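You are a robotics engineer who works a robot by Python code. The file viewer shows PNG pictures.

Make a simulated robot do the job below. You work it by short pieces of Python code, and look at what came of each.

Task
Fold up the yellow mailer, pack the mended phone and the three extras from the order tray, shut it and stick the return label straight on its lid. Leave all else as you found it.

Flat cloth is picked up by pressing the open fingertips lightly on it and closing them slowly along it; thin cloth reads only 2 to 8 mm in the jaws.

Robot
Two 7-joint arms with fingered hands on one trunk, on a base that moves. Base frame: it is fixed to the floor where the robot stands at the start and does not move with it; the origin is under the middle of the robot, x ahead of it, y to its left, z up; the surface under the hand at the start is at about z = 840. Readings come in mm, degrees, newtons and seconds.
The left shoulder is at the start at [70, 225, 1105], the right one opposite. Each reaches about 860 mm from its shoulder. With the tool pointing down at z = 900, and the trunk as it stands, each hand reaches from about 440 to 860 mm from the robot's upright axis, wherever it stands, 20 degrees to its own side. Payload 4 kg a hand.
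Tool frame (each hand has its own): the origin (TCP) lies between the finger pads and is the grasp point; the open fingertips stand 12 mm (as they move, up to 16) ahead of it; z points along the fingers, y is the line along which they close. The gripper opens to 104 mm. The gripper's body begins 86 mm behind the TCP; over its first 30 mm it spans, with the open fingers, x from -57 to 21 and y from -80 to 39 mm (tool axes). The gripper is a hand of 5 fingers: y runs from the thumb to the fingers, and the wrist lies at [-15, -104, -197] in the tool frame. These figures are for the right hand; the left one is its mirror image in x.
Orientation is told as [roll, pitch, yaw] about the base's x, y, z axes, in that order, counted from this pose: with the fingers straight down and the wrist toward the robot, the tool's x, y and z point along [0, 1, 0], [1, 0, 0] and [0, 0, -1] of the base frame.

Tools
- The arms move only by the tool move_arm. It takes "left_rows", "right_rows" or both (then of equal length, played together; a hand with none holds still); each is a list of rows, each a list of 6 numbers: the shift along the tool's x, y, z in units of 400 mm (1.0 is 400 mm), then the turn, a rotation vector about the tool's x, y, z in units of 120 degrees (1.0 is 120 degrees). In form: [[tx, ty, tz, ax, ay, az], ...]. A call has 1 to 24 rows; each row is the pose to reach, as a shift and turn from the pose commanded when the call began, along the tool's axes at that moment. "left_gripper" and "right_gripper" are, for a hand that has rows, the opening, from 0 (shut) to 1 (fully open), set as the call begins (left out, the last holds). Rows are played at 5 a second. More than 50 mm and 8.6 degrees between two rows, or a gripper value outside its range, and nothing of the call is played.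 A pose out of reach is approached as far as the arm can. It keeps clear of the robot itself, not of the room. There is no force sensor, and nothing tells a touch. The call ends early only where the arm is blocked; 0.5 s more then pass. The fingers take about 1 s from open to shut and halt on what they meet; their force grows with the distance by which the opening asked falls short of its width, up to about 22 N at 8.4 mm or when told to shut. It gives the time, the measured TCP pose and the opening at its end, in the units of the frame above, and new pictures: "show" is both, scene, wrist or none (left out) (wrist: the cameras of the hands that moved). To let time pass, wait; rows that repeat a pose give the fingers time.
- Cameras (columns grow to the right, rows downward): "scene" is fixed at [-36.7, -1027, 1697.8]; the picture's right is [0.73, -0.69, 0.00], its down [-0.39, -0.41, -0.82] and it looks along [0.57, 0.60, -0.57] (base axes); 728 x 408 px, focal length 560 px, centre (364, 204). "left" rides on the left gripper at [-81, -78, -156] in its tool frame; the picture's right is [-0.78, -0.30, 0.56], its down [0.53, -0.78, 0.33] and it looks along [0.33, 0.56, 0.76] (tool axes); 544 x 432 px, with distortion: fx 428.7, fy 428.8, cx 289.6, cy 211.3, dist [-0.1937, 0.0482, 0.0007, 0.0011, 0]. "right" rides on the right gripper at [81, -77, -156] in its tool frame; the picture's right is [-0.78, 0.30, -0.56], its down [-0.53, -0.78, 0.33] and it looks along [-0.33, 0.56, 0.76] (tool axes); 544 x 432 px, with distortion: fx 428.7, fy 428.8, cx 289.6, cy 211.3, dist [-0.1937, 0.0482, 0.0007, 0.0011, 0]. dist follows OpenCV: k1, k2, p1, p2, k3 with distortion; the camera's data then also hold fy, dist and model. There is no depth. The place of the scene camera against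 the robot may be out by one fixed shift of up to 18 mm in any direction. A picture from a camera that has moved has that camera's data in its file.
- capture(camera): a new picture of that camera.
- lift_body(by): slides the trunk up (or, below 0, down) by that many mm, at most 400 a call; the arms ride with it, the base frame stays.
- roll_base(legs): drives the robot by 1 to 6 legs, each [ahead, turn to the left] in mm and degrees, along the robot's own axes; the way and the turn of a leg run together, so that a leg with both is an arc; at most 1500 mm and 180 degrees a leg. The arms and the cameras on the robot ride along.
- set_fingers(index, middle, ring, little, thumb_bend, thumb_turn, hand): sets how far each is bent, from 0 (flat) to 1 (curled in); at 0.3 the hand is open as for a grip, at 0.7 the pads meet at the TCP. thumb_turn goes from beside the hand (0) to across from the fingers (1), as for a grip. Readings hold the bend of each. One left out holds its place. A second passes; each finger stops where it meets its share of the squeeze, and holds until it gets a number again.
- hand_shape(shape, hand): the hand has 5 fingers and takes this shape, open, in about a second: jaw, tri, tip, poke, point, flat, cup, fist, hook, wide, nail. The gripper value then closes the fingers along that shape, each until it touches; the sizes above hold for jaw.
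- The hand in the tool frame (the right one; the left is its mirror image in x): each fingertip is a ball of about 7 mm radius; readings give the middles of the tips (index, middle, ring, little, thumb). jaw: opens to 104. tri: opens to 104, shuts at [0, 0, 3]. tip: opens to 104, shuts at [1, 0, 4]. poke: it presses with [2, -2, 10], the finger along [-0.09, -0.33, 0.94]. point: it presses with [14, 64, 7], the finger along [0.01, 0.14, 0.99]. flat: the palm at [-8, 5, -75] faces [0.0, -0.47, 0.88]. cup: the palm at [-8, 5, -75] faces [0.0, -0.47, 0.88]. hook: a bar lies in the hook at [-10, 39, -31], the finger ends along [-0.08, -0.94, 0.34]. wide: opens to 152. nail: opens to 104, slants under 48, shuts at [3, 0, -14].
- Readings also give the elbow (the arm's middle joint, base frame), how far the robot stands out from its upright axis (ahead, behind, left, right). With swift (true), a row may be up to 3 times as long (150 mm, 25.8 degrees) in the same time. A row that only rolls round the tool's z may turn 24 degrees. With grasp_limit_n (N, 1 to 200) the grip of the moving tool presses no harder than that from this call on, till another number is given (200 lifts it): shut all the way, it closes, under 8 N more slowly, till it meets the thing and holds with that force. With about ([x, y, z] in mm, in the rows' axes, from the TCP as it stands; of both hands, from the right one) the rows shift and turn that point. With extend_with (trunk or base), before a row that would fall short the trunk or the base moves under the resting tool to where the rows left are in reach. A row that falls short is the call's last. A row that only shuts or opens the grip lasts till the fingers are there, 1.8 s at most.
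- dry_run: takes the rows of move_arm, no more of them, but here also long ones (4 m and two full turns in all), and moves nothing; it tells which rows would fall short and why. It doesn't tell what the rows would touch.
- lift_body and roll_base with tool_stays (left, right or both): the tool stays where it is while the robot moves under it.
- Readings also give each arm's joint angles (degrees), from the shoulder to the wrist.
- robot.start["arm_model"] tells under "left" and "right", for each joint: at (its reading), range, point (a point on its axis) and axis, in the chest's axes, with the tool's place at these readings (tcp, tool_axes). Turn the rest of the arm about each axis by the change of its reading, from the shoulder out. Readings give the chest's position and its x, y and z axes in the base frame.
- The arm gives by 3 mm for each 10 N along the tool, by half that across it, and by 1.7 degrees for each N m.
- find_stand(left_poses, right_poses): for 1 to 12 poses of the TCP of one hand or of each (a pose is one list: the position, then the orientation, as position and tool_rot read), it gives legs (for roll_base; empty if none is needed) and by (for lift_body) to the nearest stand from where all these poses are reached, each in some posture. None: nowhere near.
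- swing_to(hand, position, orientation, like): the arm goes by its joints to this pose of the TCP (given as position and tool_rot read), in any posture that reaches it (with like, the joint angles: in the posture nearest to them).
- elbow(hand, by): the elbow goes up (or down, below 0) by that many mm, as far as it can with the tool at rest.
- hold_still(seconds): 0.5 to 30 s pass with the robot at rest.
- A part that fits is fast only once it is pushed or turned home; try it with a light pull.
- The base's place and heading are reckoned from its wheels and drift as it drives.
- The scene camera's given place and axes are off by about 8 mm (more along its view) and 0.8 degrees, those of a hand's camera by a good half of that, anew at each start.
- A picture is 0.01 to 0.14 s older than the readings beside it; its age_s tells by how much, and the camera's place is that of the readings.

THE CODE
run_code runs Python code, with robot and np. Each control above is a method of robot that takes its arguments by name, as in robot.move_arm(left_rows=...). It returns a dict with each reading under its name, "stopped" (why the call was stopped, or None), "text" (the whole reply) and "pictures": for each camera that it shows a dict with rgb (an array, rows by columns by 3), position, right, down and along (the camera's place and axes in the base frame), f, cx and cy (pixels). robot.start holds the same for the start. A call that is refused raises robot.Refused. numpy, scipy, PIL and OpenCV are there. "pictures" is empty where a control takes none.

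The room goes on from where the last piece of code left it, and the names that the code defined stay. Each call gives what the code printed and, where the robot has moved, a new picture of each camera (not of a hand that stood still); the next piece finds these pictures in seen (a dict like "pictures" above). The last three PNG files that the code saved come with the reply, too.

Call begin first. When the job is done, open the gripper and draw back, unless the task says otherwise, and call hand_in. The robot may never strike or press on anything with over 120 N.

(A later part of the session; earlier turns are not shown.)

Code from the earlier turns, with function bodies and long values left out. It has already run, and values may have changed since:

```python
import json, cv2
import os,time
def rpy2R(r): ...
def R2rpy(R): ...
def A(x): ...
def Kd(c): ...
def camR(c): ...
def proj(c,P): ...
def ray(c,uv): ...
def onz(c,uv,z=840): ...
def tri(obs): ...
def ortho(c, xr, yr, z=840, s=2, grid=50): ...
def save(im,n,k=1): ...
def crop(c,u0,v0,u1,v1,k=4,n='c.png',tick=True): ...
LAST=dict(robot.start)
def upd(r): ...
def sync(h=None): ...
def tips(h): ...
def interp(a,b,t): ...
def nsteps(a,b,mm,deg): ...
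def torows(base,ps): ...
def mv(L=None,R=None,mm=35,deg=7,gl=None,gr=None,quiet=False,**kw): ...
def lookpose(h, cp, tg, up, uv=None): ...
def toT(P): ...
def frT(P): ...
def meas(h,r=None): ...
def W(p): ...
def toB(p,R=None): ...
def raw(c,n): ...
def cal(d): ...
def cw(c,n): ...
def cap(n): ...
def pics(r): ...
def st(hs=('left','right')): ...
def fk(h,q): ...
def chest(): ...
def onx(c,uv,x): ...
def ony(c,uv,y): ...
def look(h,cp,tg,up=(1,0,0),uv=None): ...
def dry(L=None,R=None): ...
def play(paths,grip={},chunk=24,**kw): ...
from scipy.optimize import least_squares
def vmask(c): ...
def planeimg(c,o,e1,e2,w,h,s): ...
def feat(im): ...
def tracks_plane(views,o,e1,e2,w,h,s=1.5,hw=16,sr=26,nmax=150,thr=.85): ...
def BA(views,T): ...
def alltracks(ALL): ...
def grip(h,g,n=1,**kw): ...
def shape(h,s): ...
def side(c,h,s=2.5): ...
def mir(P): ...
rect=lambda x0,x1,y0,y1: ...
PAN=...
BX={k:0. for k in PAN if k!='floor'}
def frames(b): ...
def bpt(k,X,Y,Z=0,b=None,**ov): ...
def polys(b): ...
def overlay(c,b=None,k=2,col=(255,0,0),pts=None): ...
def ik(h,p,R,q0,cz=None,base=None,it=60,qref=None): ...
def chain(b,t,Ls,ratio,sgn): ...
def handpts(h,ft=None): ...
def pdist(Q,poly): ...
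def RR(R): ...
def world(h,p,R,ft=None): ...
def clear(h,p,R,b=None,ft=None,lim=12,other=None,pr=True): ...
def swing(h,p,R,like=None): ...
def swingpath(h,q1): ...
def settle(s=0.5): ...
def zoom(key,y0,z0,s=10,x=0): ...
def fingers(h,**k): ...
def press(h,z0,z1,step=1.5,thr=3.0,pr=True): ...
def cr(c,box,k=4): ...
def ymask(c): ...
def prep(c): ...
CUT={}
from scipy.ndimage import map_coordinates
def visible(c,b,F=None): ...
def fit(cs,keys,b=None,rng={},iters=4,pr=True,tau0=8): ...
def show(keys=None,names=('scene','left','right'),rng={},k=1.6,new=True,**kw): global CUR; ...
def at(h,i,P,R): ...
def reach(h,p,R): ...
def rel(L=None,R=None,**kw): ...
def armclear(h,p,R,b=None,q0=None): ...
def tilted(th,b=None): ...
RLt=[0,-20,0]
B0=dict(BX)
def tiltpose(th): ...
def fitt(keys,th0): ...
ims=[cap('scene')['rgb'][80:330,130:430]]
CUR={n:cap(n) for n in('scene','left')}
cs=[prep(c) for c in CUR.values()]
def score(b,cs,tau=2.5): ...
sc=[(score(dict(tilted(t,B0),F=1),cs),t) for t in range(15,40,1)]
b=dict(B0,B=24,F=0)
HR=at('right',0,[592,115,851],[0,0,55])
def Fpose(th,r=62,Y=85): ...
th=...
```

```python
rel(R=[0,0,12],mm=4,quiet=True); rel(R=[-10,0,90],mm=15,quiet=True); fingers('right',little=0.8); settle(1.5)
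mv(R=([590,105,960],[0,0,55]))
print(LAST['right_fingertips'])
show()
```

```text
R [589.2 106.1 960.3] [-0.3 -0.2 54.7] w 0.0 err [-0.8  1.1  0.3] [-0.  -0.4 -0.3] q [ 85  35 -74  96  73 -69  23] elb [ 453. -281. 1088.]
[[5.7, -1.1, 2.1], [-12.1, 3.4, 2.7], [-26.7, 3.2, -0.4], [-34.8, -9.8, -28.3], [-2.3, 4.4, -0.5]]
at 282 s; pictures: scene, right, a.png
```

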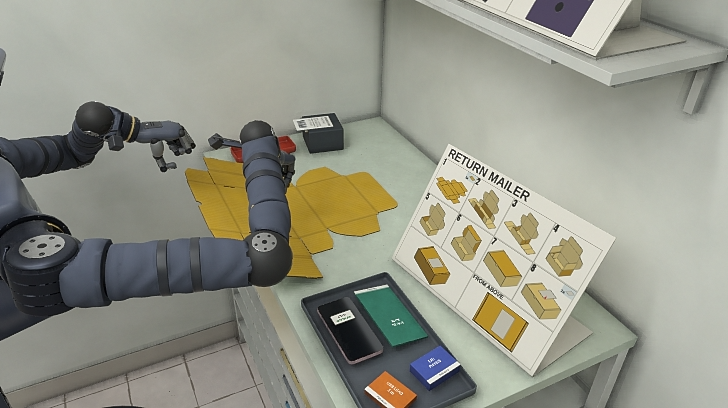

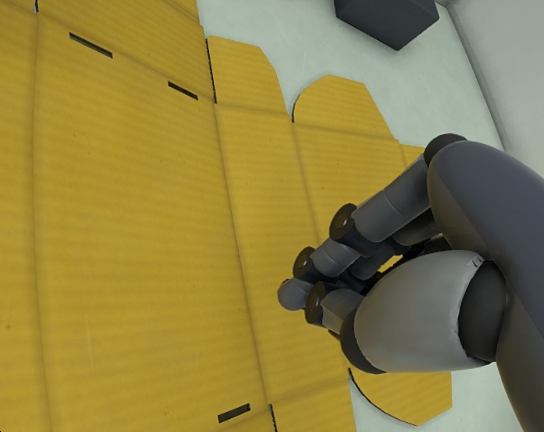

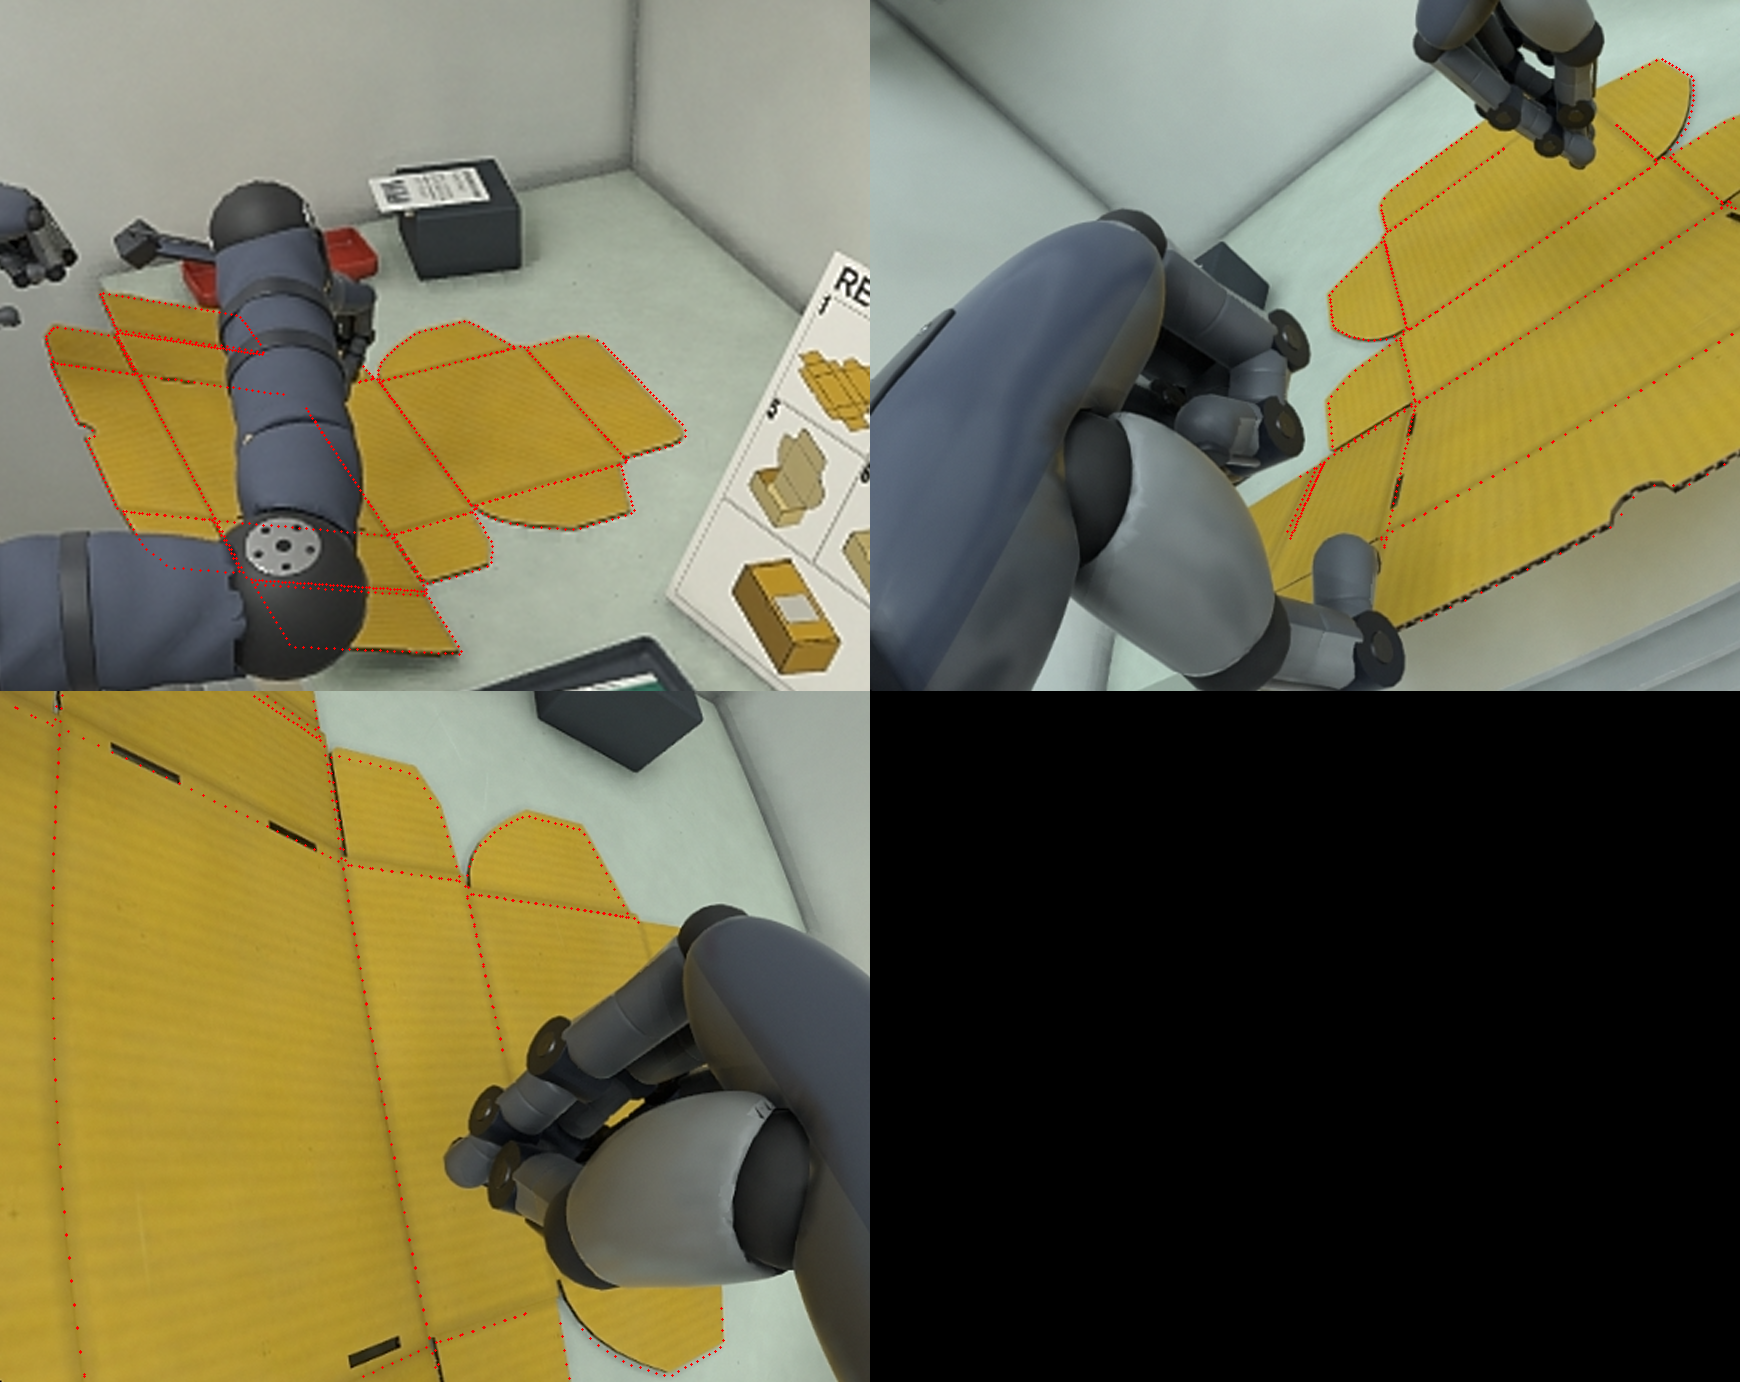

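```python
mv(R=[([588,105,885],None)],mm=15,quiet=True); mv(R=[([586,105,857],None)],mm=4,quiet=True)
press('right',855,846,thr=4)
BX.update(B0,B=22,F=0)
show(['x','y','yaw','B','lid','F'],rng={'B':(5,35)})
```

```text
855.0:-1.5 853.5:-0.3 852.0:0.9 850.5:3.2 849.0:4.4 
R [585.9 105.3 853.4] [-0.3 -0.3 55.2] w 0.0 err [-0.1  0.3  4.4] [ 0.1 -0.4  0.2] q [ 75  36 -80  96  63 -58  24] elb [ 444. -285. 1038.]
fit {'x': 550.8, 'y': 161.0, 'yaw': 0.1, 'B': 25.2, 'lid': -0.7, 'F': 2.2}
at 291 s; pictures: scene, right, a.png
```

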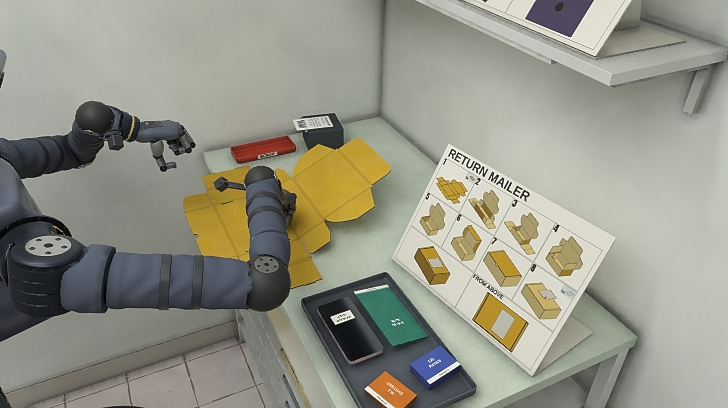

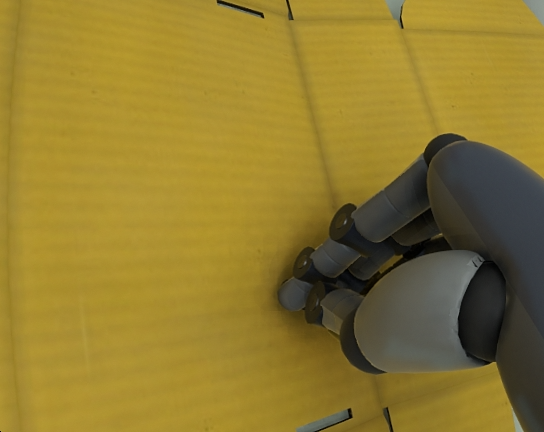

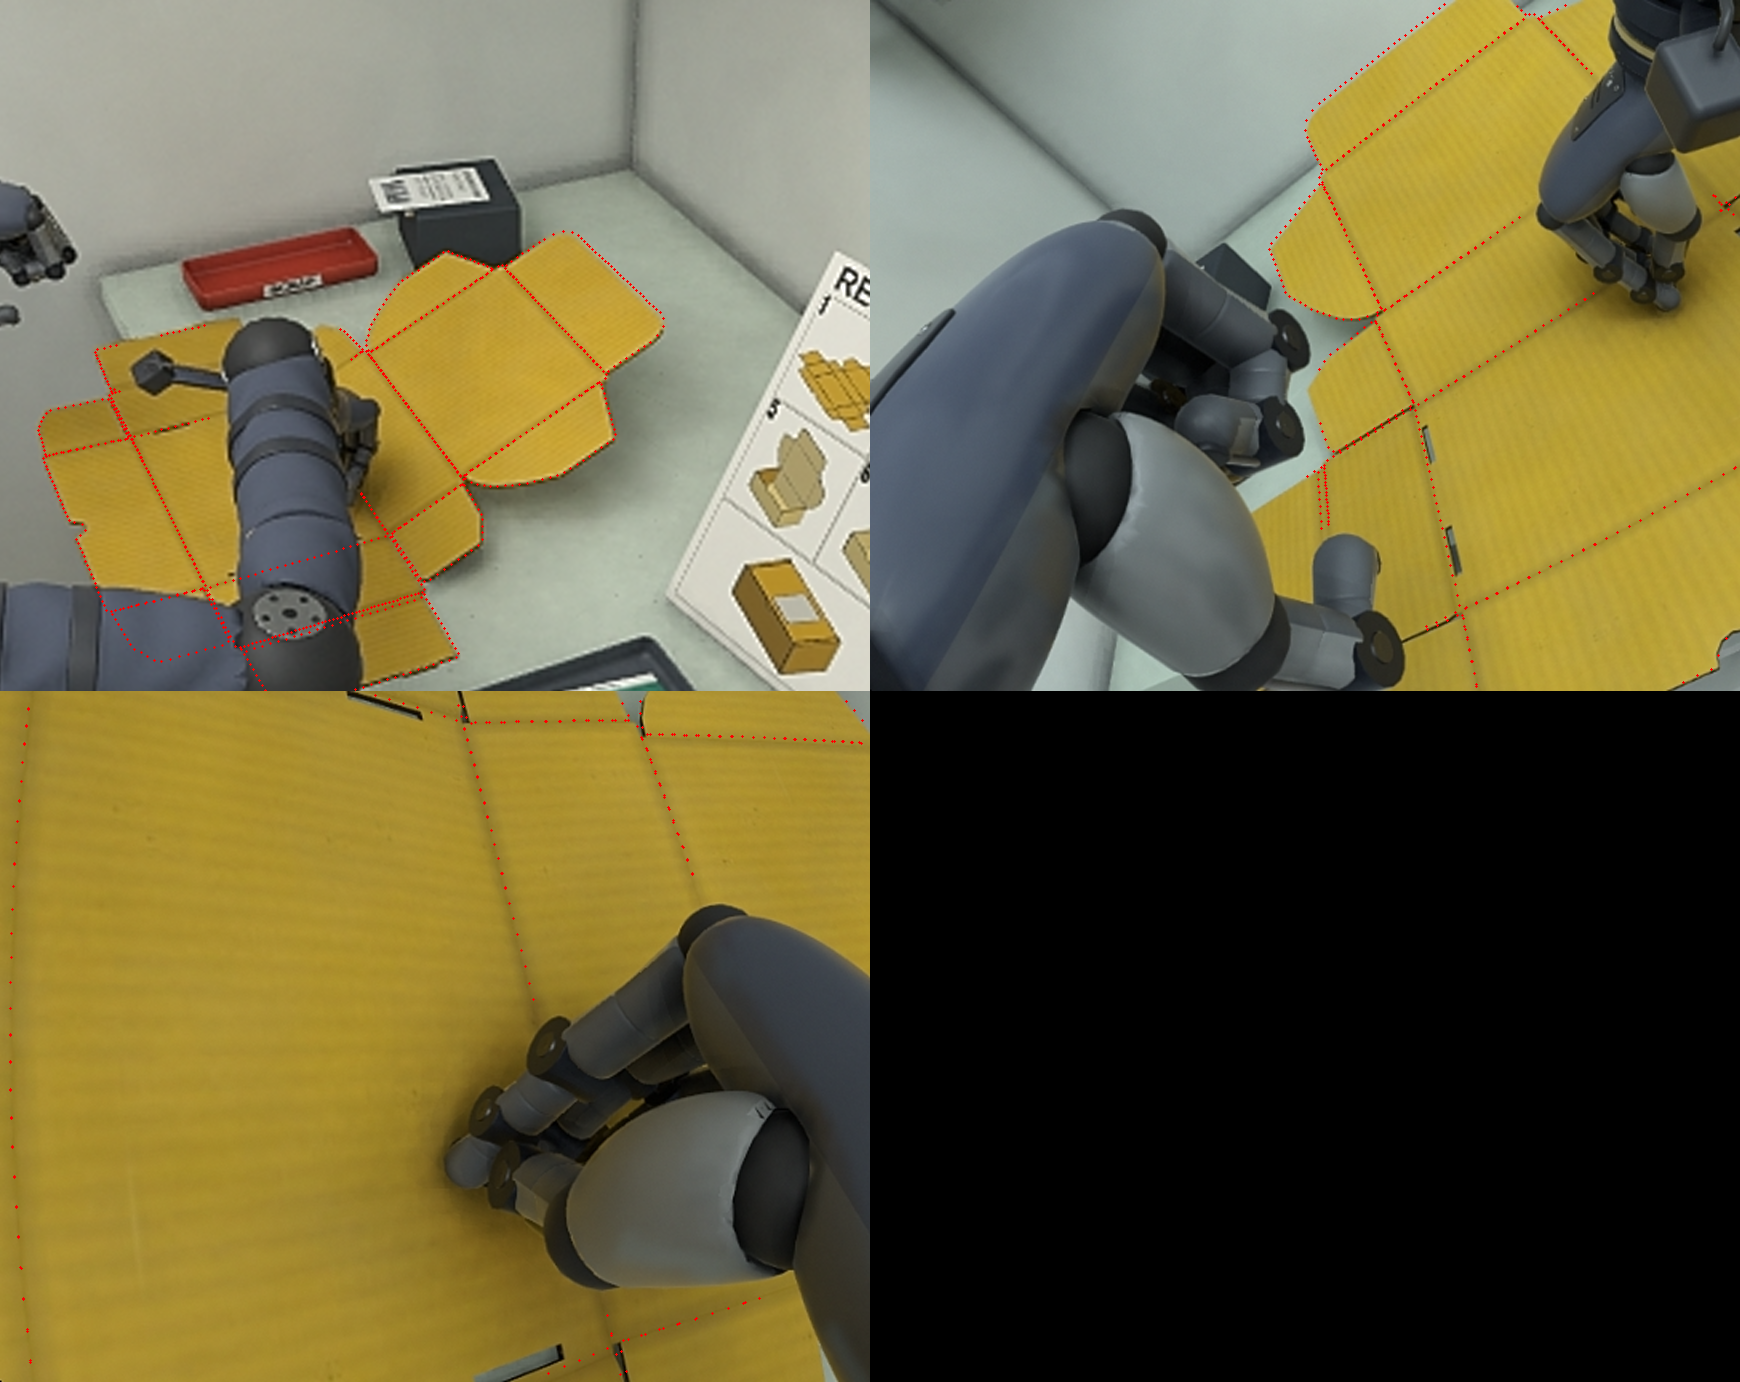

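```python
B0.update(x=551.3,y=160.5,yaw=0.1); BX.update(x=551.3,y=160.5,yaw=0.1)
def Fpose(th,r=62,Y=85):
    pit=np.interp(th,[0,60,90,140],[-20,-15,-5,5])
    return at('left',4,bpt('F',-77-r,Y,-9,F=th),[0,pit,0])
mv(L=[at('left',4,[378,235,900],RLt),at('left',4,[378,245,831],RLt)],mm=20,quiet=True)
mv(L=at('left',4,[409,245,831],RLt),mm=8,quiet=True)
mv(L=[Fpose(t) for t in np.arange(5,115.1,5)],mm=10); settle(1)
CUR={n:cap(n) for n in('scene','left','right')}
BX['F']=112; show(['F'],new=False,rng={'F':(95,125)}); os.rename('a.png','b.png')
mv(L=[Fpose(t) for t in np.arange(110,74,-5)],mm=10,quiet=True); rel(L=[-12,0,10],mm=6,quiet=True); settle(1)
show(['F'],rng={'F':(60,110)})
```

```text
L [523.  247.  888.7] [0.  0.  0.1] w 35.0 err [0.6 0.5 1.1] [-0.   0.   0.1] q [ 58  29 -52 106  41 -88  40] elb [208. 450. 957.]
fit {'F': 96.0}
fit {'F': 76.5}
at 310 s; pictures: scene, left, b.png, a.png
```

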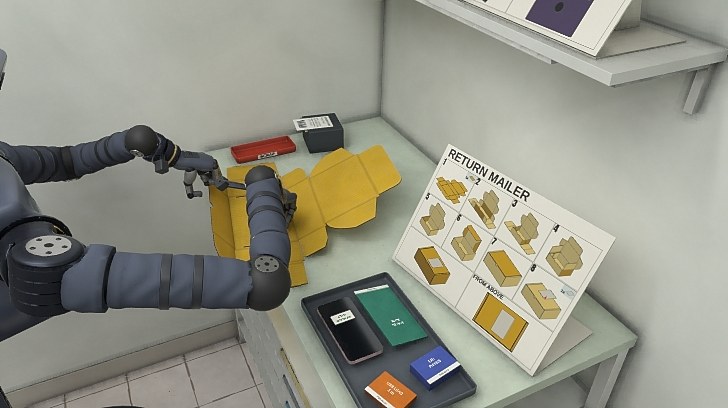

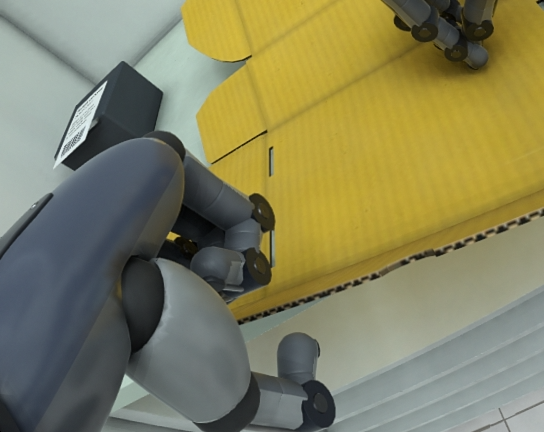

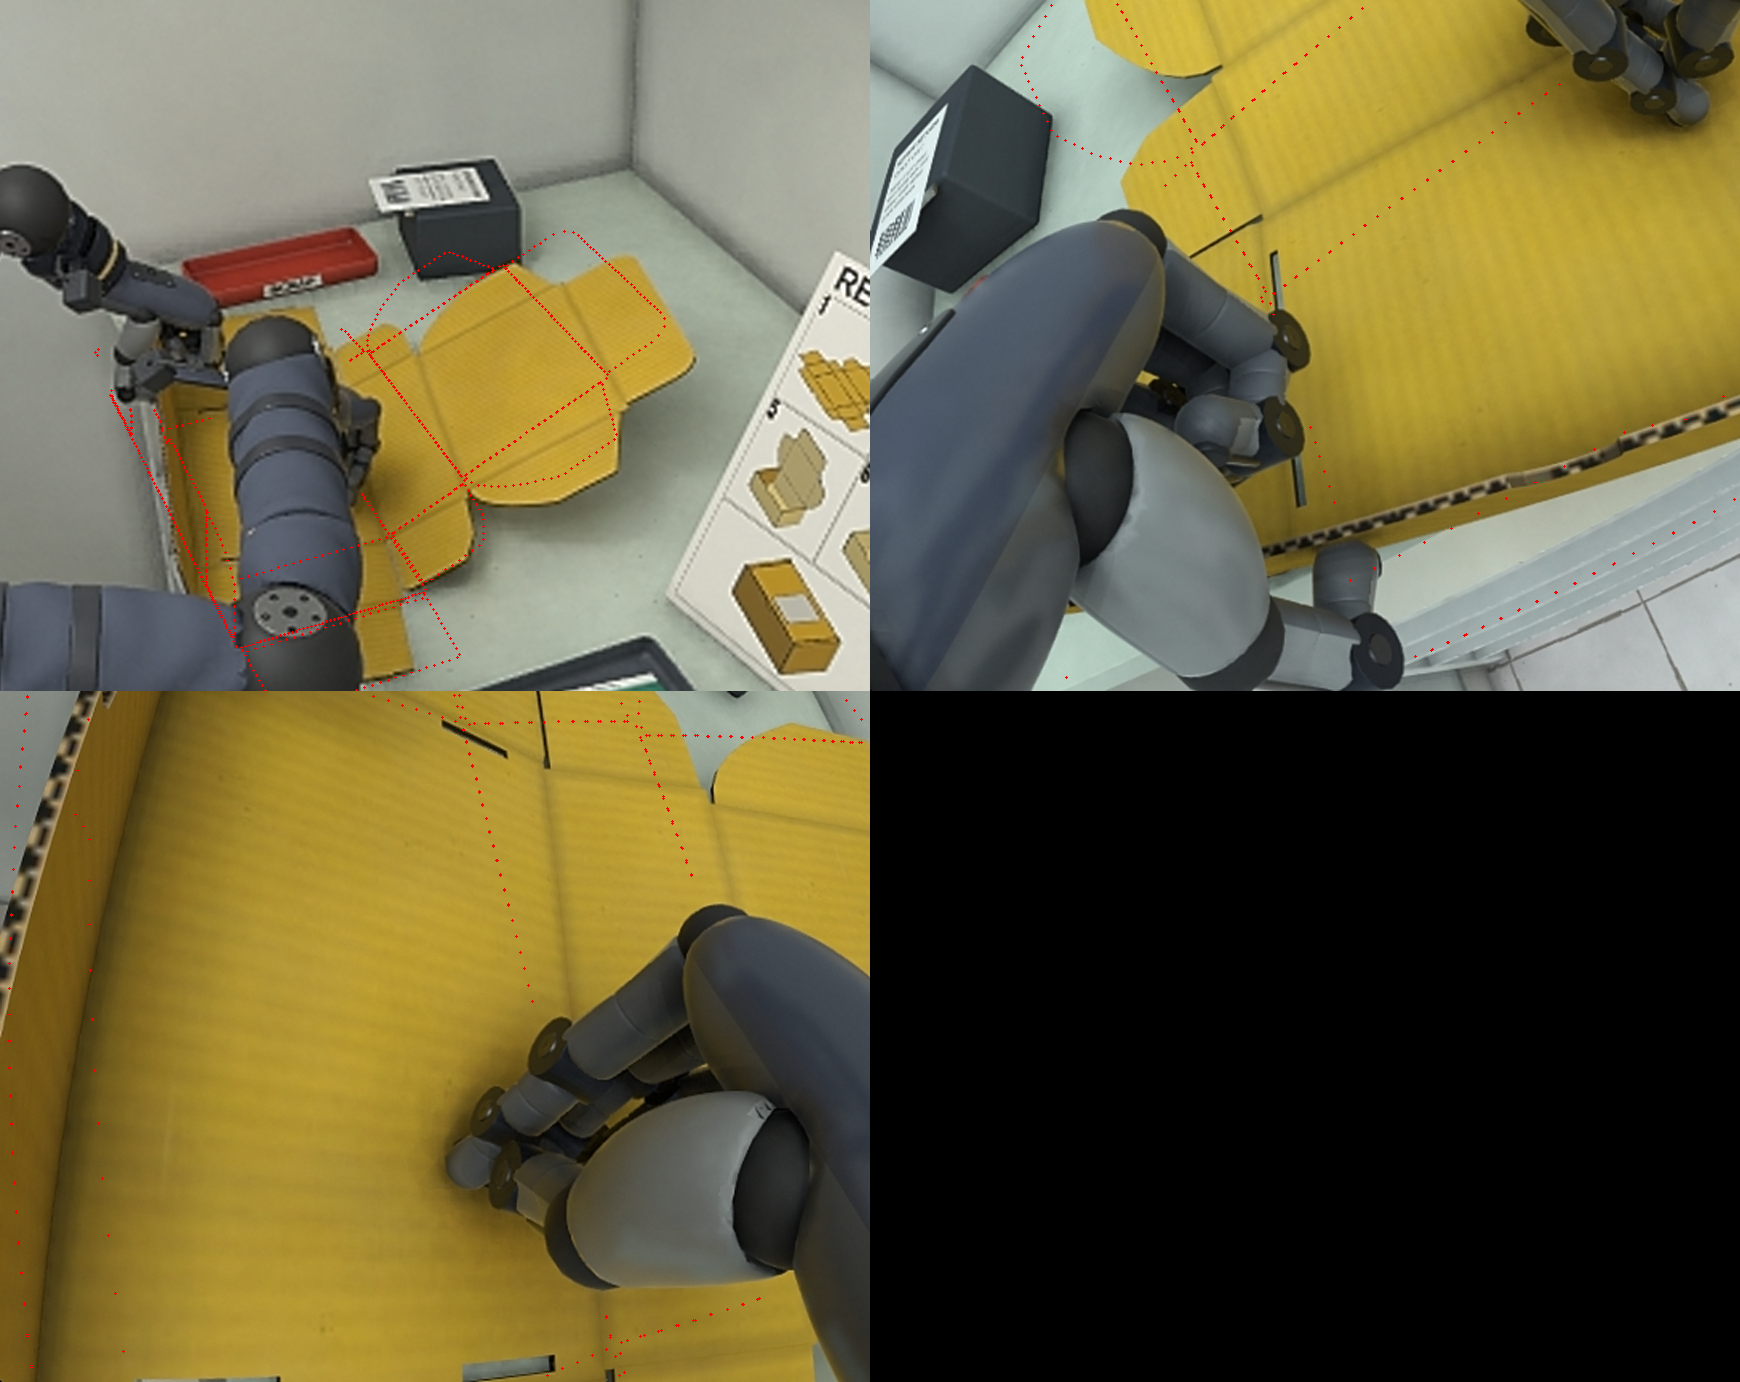

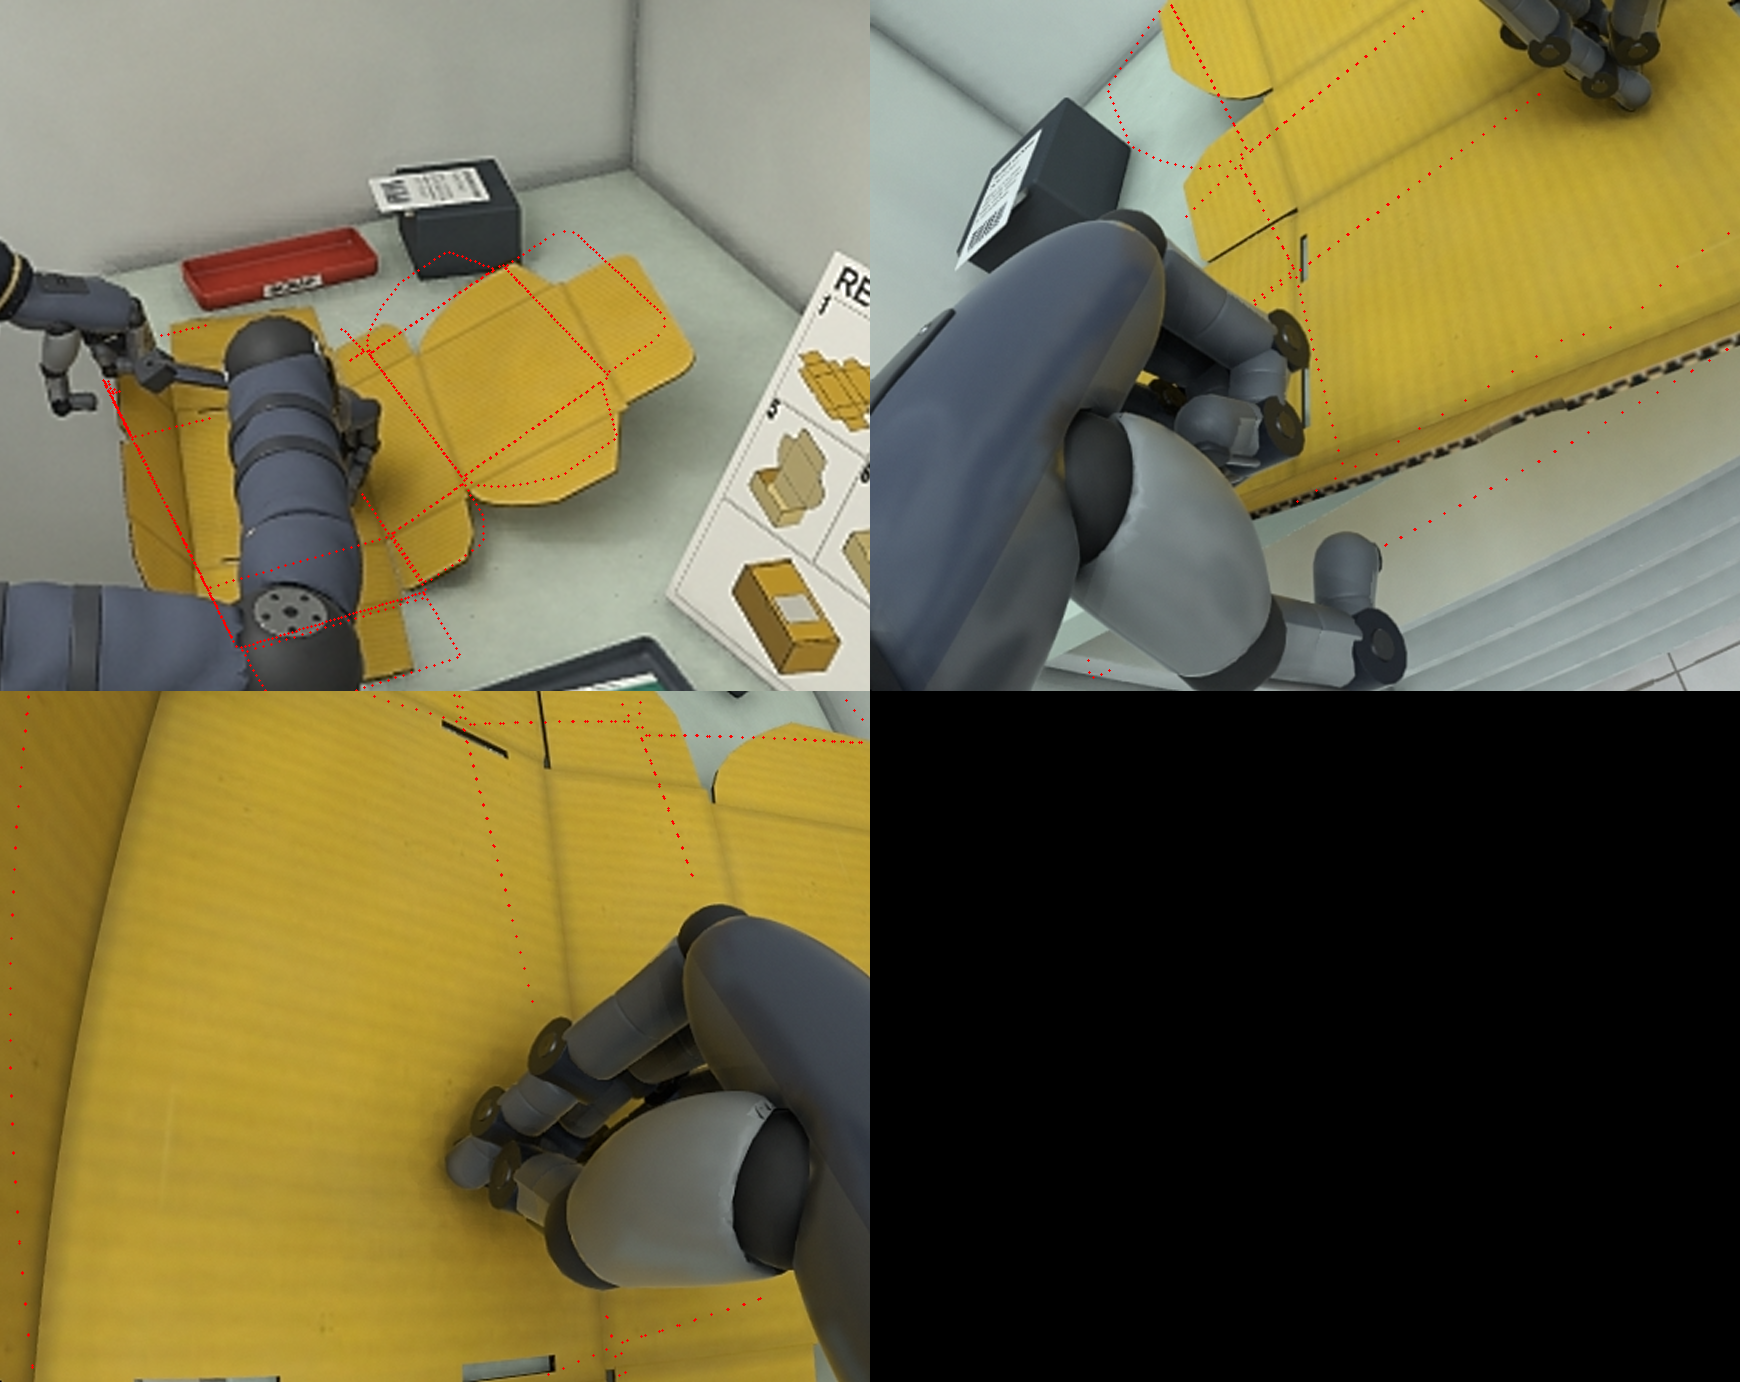

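```python
def inpoly(X,poly):
    a=A(poly);b=np.roll(a,-1,0); d=b-a; x,y=X[:,0:1],X[:,1:2]
    return (((a[:,1]>y)!=(b[:,1]>y))&(x<a[:,0]+(y-a[:,1])*d[:,0]/(d[:,1]+1e-12))).sum(1)%2==1
KEYS=list(PAN); CP=np.vstack([CUT[k][:,:3] for k in KEYS]); CK=np.concatenate([[i]*len(CUT[k]) for i,k in enumerate(KEYS)]); CW=np.concatenate([np.where(CUT[k][:,3]>0,.3,1) for k in KEYS])
def rodr(ax,a):
    x,y,z=ax; K=A([[0,-z,y],[z,0,-x],[-y,x,0]]); return np.eye(3)+np.sin(a)*K+(1-np.cos(a))*K@K
def frames(b):
    F={'floor':(rodr((0,0,1),np.radians(b['yaw']))@rodr((0,1,0),np.radians(b['pitch']))@rodr((1,0,0),np.radians(b['roll'])),A([b['x'],b['y'],b['z']]))}
    for k,(par,hp,d,_) in PAN.items():
        if par is None: continue
        Ri=rodr((d[1],-d[0],0),np.radians(b[k])); p=A([*hp,0]); Rp,tp=F[par]; F[k]=(Rp@Ri,tp+Rp@(p-Ri@p))
    return F
def allpts(F): return np.vstack([F[k][1]+CUT[k][:,:3]@F[k][0].T for k in KEYS])
def robmask(c):
    m=np.zeros(c['rgb'].shape[:2],np.uint8); cp,cR=chest()
    for h in('left','right'):
        Q,r,n=world(h,*meas(h)); pts=cp+fk(h,LAST[h+'_joint angles'])[2]@cR.T
        for a,b_ in((pts[1],pts[3]),(pts[3],pts[5])): Q=np.vstack([Q,a+(b_-a)*np.linspace(0,1,25)[:,None]]); r=np.r_[r,[50]*25]; n=n+['arm']*25
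        q=(Q-c['position'])@camR(c); uv=proj(c,Q)
        for i in range(len(Q)):
            if h==c['name'] and n[i] in('cam','stalk','arm','ball','wrist'): continue
            if q[i,2]>25 and np.hypot(q[i,0],q[i,1])<1.3*q[i,2]: cv2.circle(m,tuple(np.int32(uv[i])),int(c['f']*(r[i]+1.5)/q[i,2])+1,1,-1)
    if c['name']=='scene': cv2.fillPoly(m,[np.int32([(449,143),(616,237),(532,377),(392,259)])],1)
    return m>0
def cap(n):
    c=cw(robot.capture(camera=n)['pictures'][n],n); c['rob']=robmask(c); return c
def visible(c,b,F=None):
    F=F or frames(b); Q=allpts(F); o=c['position']; q=(Q-o)@camR(c); uv=proj(c,Q); H,Wd=c['rgb'].shape[:2]
    vis=(q[:,2]>20)&(np.hypot(q[:,0],q[:,1])<1.1*q[:,2])&(uv[:,0]>2)&(uv[:,0]<Wd-3)&(uv[:,1]>2)&(uv[:,1]<H-3)
    if 'rob' not in c: c['rob']=robmask(c)
    i=np.where(vis)[0]; vis[i]=~c['rob'][uv[i,1].astype(int),uv[i,0].astype(int)]
    for k2,(R2,t2) in F.items():
        i=np.where(vis)[0]; a=(o-t2)@R2; q=(Q[i]-t2)@R2; s=a[2]/(a[2]-q[:,2]+1e-9); j=(s>0)&(s<1)&(np.abs(q[:,2])>1.5)
        if j.any(): vis[i[j][inpoly(a+(q[j]-a)*s[j,None],PAN[k2][3])]]=False
    return vis
def silh(c,F):
    m=np.zeros(c['rgb'].shape[:2],np.uint8); Rc=camR(c)
    for k in KEYS:
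        Q=F[k][1]+CUT[k][::2,:3]@F[k][0].T; q=(Q-c['position'])@Rc; z=np.maximum(q[:,2],np.maximum(5,np.hypot(q[:,0],q[:,1])/1.15)); q[:,2]=z
        cv2.fillPoly(m,[np.int32(proj(c,c['position']+q@Rc.T)*4)],1,shift=2)
    return m>0
def score(b,cs,tau=2.5,ws=1.0):
    t=0;F=frames(b);Q=allpts(F)
    for c in cs:
        vis=visible(c,b,F); uv=proj(c,Q[vis]); d=map_coordinates(c['dt'],[uv[:,1],uv[:,0]],order=1,mode='nearest'); t+=(CW[vis]*(d*d/(d*d+tau*tau)-.6)).sum()
        if ws:
            s=silh(c,F); t+=ws*(((c['m']&~s)|(c['bg']&s))&~c['rob']).sum()/(15 if c['name']=='scene' else 150)
    return t
def turned(b,piv,a):
    b=dict(b); d=rodr((0,0,1),np.radians(a))@A([b['x']-piv[0],b['y']-piv[1],0]); b.update(x=piv[0]+d[0],y=piv[1]+d[1],yaw=b['yaw']+a); return b
def fit(cs,keys,b=None,rng={},iters=4,pr=True,tau0=8,piv=None):
    b=dict(b or BX); cs=[prep(c) for c in cs]
    if piv is not None: b=min((turned(b,piv,a) for a in np.arange(-20,20.1,1.5)),key=lambda bb:score(bb,cs,5))
    for k,(lo,hi) in rng.items():
        b=min((dict(b,**{k:a}) for a in np.linspace(lo,hi,int(min(50,max(8,(hi-lo)/2.5))))),key=lambda bb:score(bb,cs,3))
    for tau in np.geomspace(tau0,1.5,iters):
        V=[visible(c,b) for c in cs]; x0=A([b[k] for k in keys])
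        def res(x):
            Q=allpts(frames(dict(b,**dict(zip(keys,x))))); o=[]
            for c,vis in zip(cs,V):
                if not vis.any(): continue
                uv=proj(c,Q[vis]); d=map_coordinates(c['dt'],[uv[:,1],uv[:,0]],order=1,mode='nearest'); o.append(np.sqrt(CW[vis])*d/np.sqrt(d*d+tau*tau))
            return np.r_[np.concatenate(o),(x-x0)*0.02]
        def jac(x): return np.stack([(res(x+e*.3)-res(x-e*.3))/.6 for e in np.eye(len(x))],1)
        s=least_squares(res,x0,jac=jac,max_nfev=12); b.update(zip(keys,map(float,s.x)))
    if pr: print('fit',{k:round(float(b[k]),1) for k in keys})
    return b
def show(keys=None,names=('scene','left','right'),rng={},k=1.4,new=True,n='a.png',**kw):
    global CUR
    if new: CUR={m:cap(m) for m in names}
    if keys: BX.update(fit(list(CUR.values()),keys,rng=rng,**kw))
    ims=[]
    for m,c in CUR.items():
        kk=2.2 if m=='scene' else k; im=cv2.resize(c['rgb'],None,fx=kk,fy=kk,interpolation=cv2.INTER_CUBIC); F=frames(BX); vis=visible(c,BX,F)
        if vis.any():
            for u in proj(c,allpts(F)[vis]): cv2.circle(im,tuple(np.int32((u+.5)*kk)),1,(255,0,0),-1)
        im=im[int(40*kk):,int(175*kk):][:int(432*k),:490] if m=='scene' else im[:int(432*k),:int(544*k)]
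        ims.append(im)
    save(np.hstack(ims)[:,:2000],n)
XY=['x','y','yaw']
t0=time.time(); BX['F']=65; show(XY+['F','B'],piv=(586,105),rng={'F':(40,100)}); print(time.time()-t0)
```

```text
fit {'x': 571.9, 'y': 166.9, 'yaw': -11.6, 'F': 54.4, 'B': 25.5}
8.12445855140686
at 310 s; pictures: a.png
```

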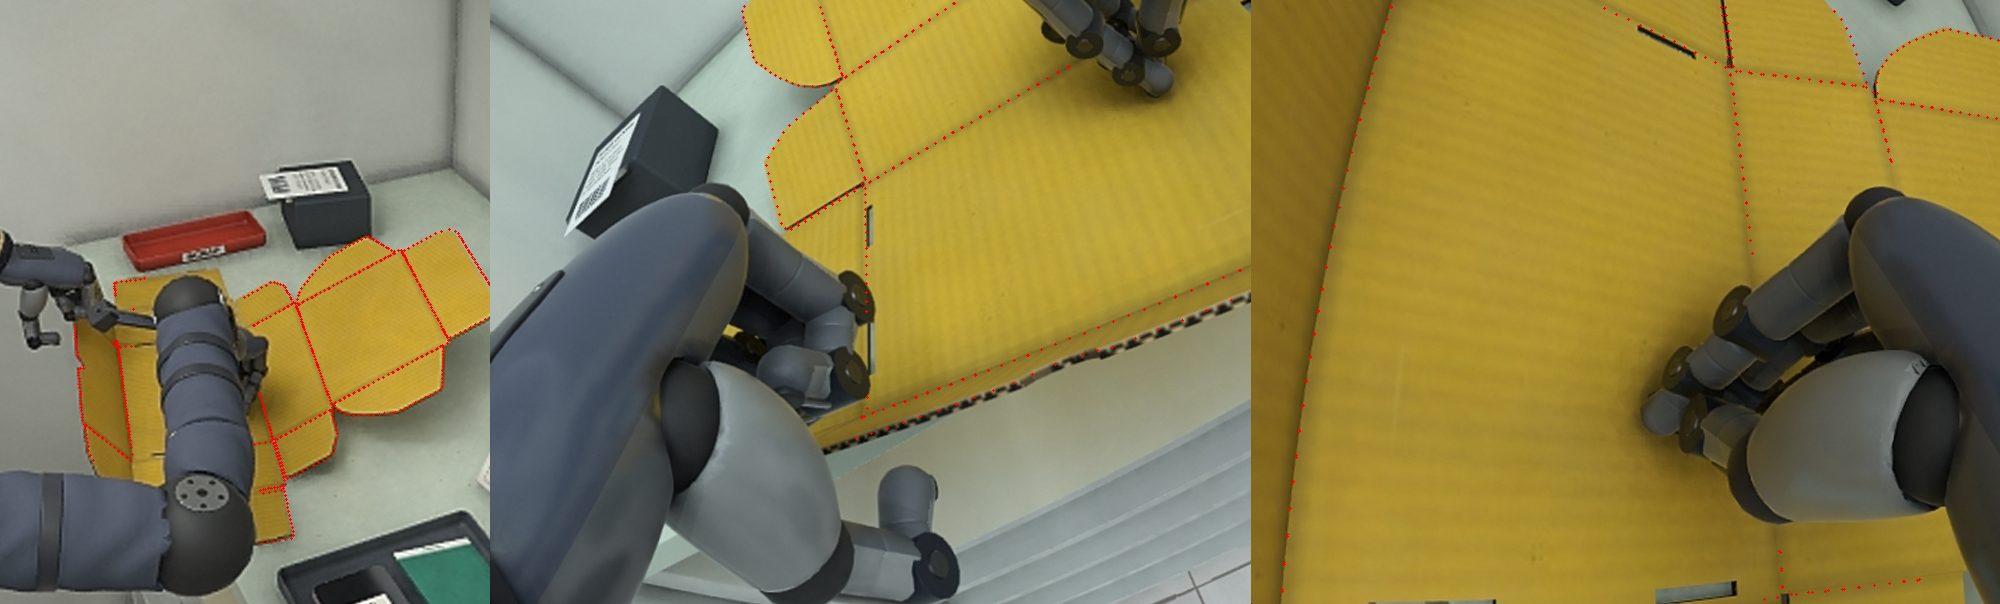

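```python
rel(L=[-10,0,60],R=[0,0,20],mm=8,quiet=True)
mv(L=([490,270,1000],[0,-10,0]),R=([600,60,980],[0,0,40]),quiet=True)
mv(R=([660,-30,1030],[0,0,0]))
shape('left','jaw'); settle(1.5); grip('left',0); 
shape('right','jaw'); settle(1); fingers('right',index=.75,middle=.75,ring=.75,little=.8,thumb_bend=.15); settle(4)
print(LAST['left_fingertips'],LAST['right_fingertips'],LAST['right_bend'])
show(XY+['F','B'])
```

```text
R [ 659.2  -31.5 1030.1] [-0.1  0.2  0.1] w 0.0 err [-0.8 -1.5  0.1] [-0.1  0.2  0.1] q [ 94  42 -74  94  60 -94  63] elb [ 439. -315. 1131.]
[[-5.1, 36.8, 7.1], [10.3, -3.1, -0.4], [28.9, 24.2, 0.1], [41.5, 26.8, -12.5], [-3.9, 21.0, -9.7]] [[5.5, -4.0, -2.6], [-9.7, -3.0, -4.5], [-25.6, -2.5, -7.6], [-35.5, -9.3, -27.9], [-1.2, -70.9, -2.5]] [0.75, 0.75, 0.75, 0.8, 0.16, 1.0]
fit {'x': 571.0, 'y': 168.0, 'yaw': -11.4, 'F': 54.0, 'B': 25.2}
at 333 s; pictures: scene, right, left, a.png
```

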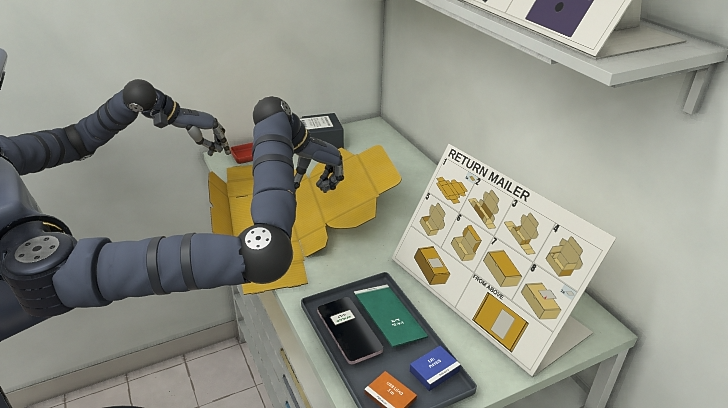

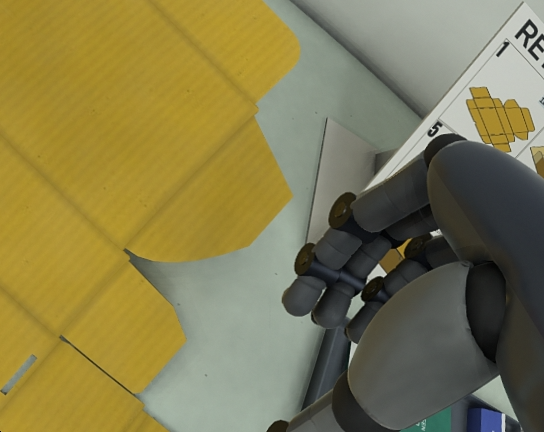

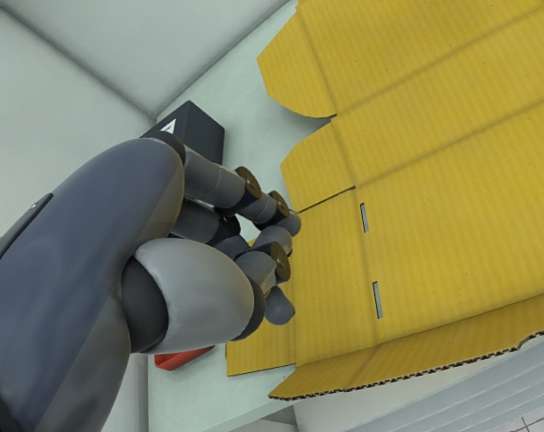

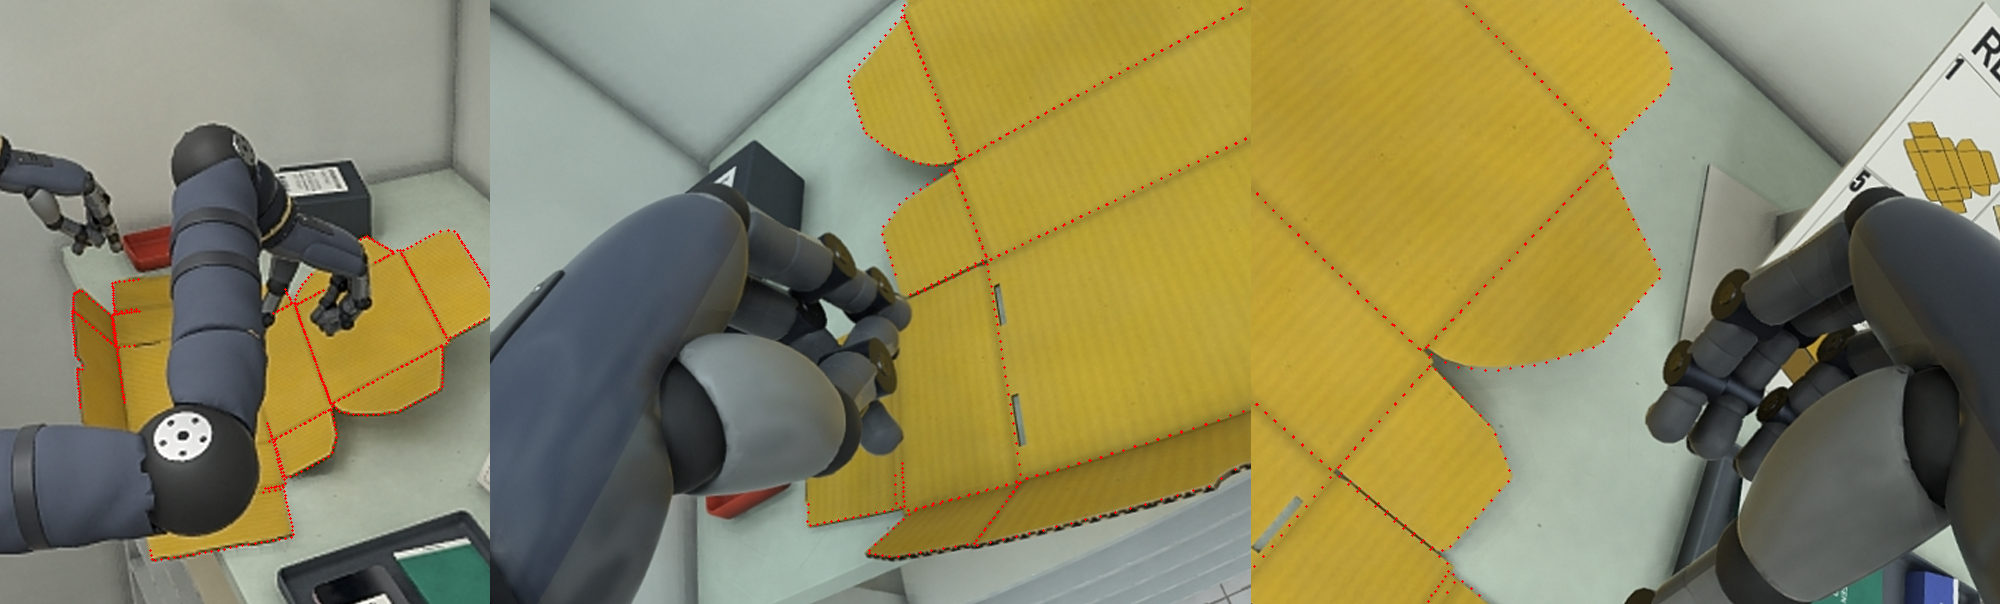

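```python
def waitf(h,n=10):
    for i in range(n):
        a=A(LAST[h+'_fingertips']); settle(1.0)
        if np.abs(A(LAST[h+'_fingertips'])-a).max()<1.8: break
    print(h,LAST[h+'_shape'],LAST[h+'_fingertips'])
grip('left',1.0); waitf('left'); grip('left',0.08); waitf('left')
def BR(r,b=None): return rodr((0,0,1),np.radians((b or BX)['yaw']))@rpy2R(r)
HL=(bpt('floor',-35,35,11.5),BR([0,-4,0]))
def Bpose(th):
    pit=np.interp(th,[25,60,90,125],[0,-10,-25,-45]); d=np.interp(th,[25,60,125],[8,14,16])
    return at('right',0,bpt('wR',286-d,-133,-8.5,B=th,lid=0),BR([0,pit,0]))
q=None
for th in (25,40,60,75,90,105,122):
    bb=dict(BX,B=th,lid=0); print(th); a=Bpose(th)
    clear('right',*a,b=bb,other=HL,lim=15); clear('left',*HL,b=bb,lim=20); q=armclear('right',*a,b=bb,q0=q)
armclear('left',*HL,b=bb)
```

```text
left jaw [[-5.9, 59.0, 2.9], [10.4, 59.1, 3.0], [28.4, 58.8, 1.4], [43.1, 57.8, -20.2], [0.4, -60.0, 2.8]]
left jaw [[-6.3, 10.8, 3.9], [10.8, 11.0, 3.5], [27.8, 13.0, 1.6], [42.1, 13.8, -12.7], [-0.1, -11.9, 3.3]]
25
   r [805.3 -20.3 917.6] wR/ring2:-2 lid/index1:14
   l [543.6 209.3 854.5] floor/thumb2:-1 table/thumb2:1 F/thumb1:14
      arm r q [ 86  24 -79  51  50 -74  58] e 0 elb [ 463 -214 1090] card:86
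40
   r [777.7 -14.8 961.7] wR/ring2:-2 lid/index0:15
   l [543.6 209.3 854.5] floor/thumb2:-1 table/thumb2:1 F/thumb1:14
      arm r q [ 89  29 -79  66  48 -81  65] e 0 elb [ 461 -242 1105] card:129
60
   r [ 726.3   -4.4 1005.8] wR/ring2:-2
   l [543.6 209.3 854.5] floor/thumb2:-1 table/thumb2:1 F/thumb1:14
      arm r q [ 92  33 -80  84  45 -90  74] e 0 elb [ 456 -266 1121] tuck:154
75
   r [ 681.2    4.6 1027.4] wR/ring2:-1
   l [543.6 209.3 854.5] floor/thumb2:-1 table/thumb2:1 F/thumb1:14
      arm r q [ 94  35 -81  98  39 -97  83] e 0 elb [ 453 -276 1128] tuck:143
90
   r [ 632.2   14.5 1036.4] wR/ring2:-1 tuck/palm:13
   l [543.6 209.3 854.5] floor/thumb2:-1 table/thumb2:1 F/thumb1:14
      arm r q [  95   34  -84  110   34 -106   91] e 0 elb [ 453 -273 1132] tuck:132
105
   r [ 582.8   24.4 1032.3] wR/ring2:0 tuck/palm:13
   l [543.6 209.3 854.5] floor/thumb2:-1 table/thumb2:1 F/thumb1:14
      arm r q [  99   31  -93  121   30 -115  103] e 0 elb [ 456 -255 1150] tuck:122
122
   r [ 530.6   34.9 1012.1] wR/index2:0 OTHER(-20)cam/cam:9 tuck/palm:14
   l [543.6 209.3 854.5] floor/thumb2:-1 table/thumb2:1 lid/middle0:11 F/thumb1:14
      arm r q [ 120   14 -122  128   46 -114  137] e 0 elb [ 424 -171 1262] tuck:108
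      arm l q [ 55  26 -55 102  40 -76  31] e 0 elb [207 437 942] tuck:42
at 345 s; pictures: scene, left
```

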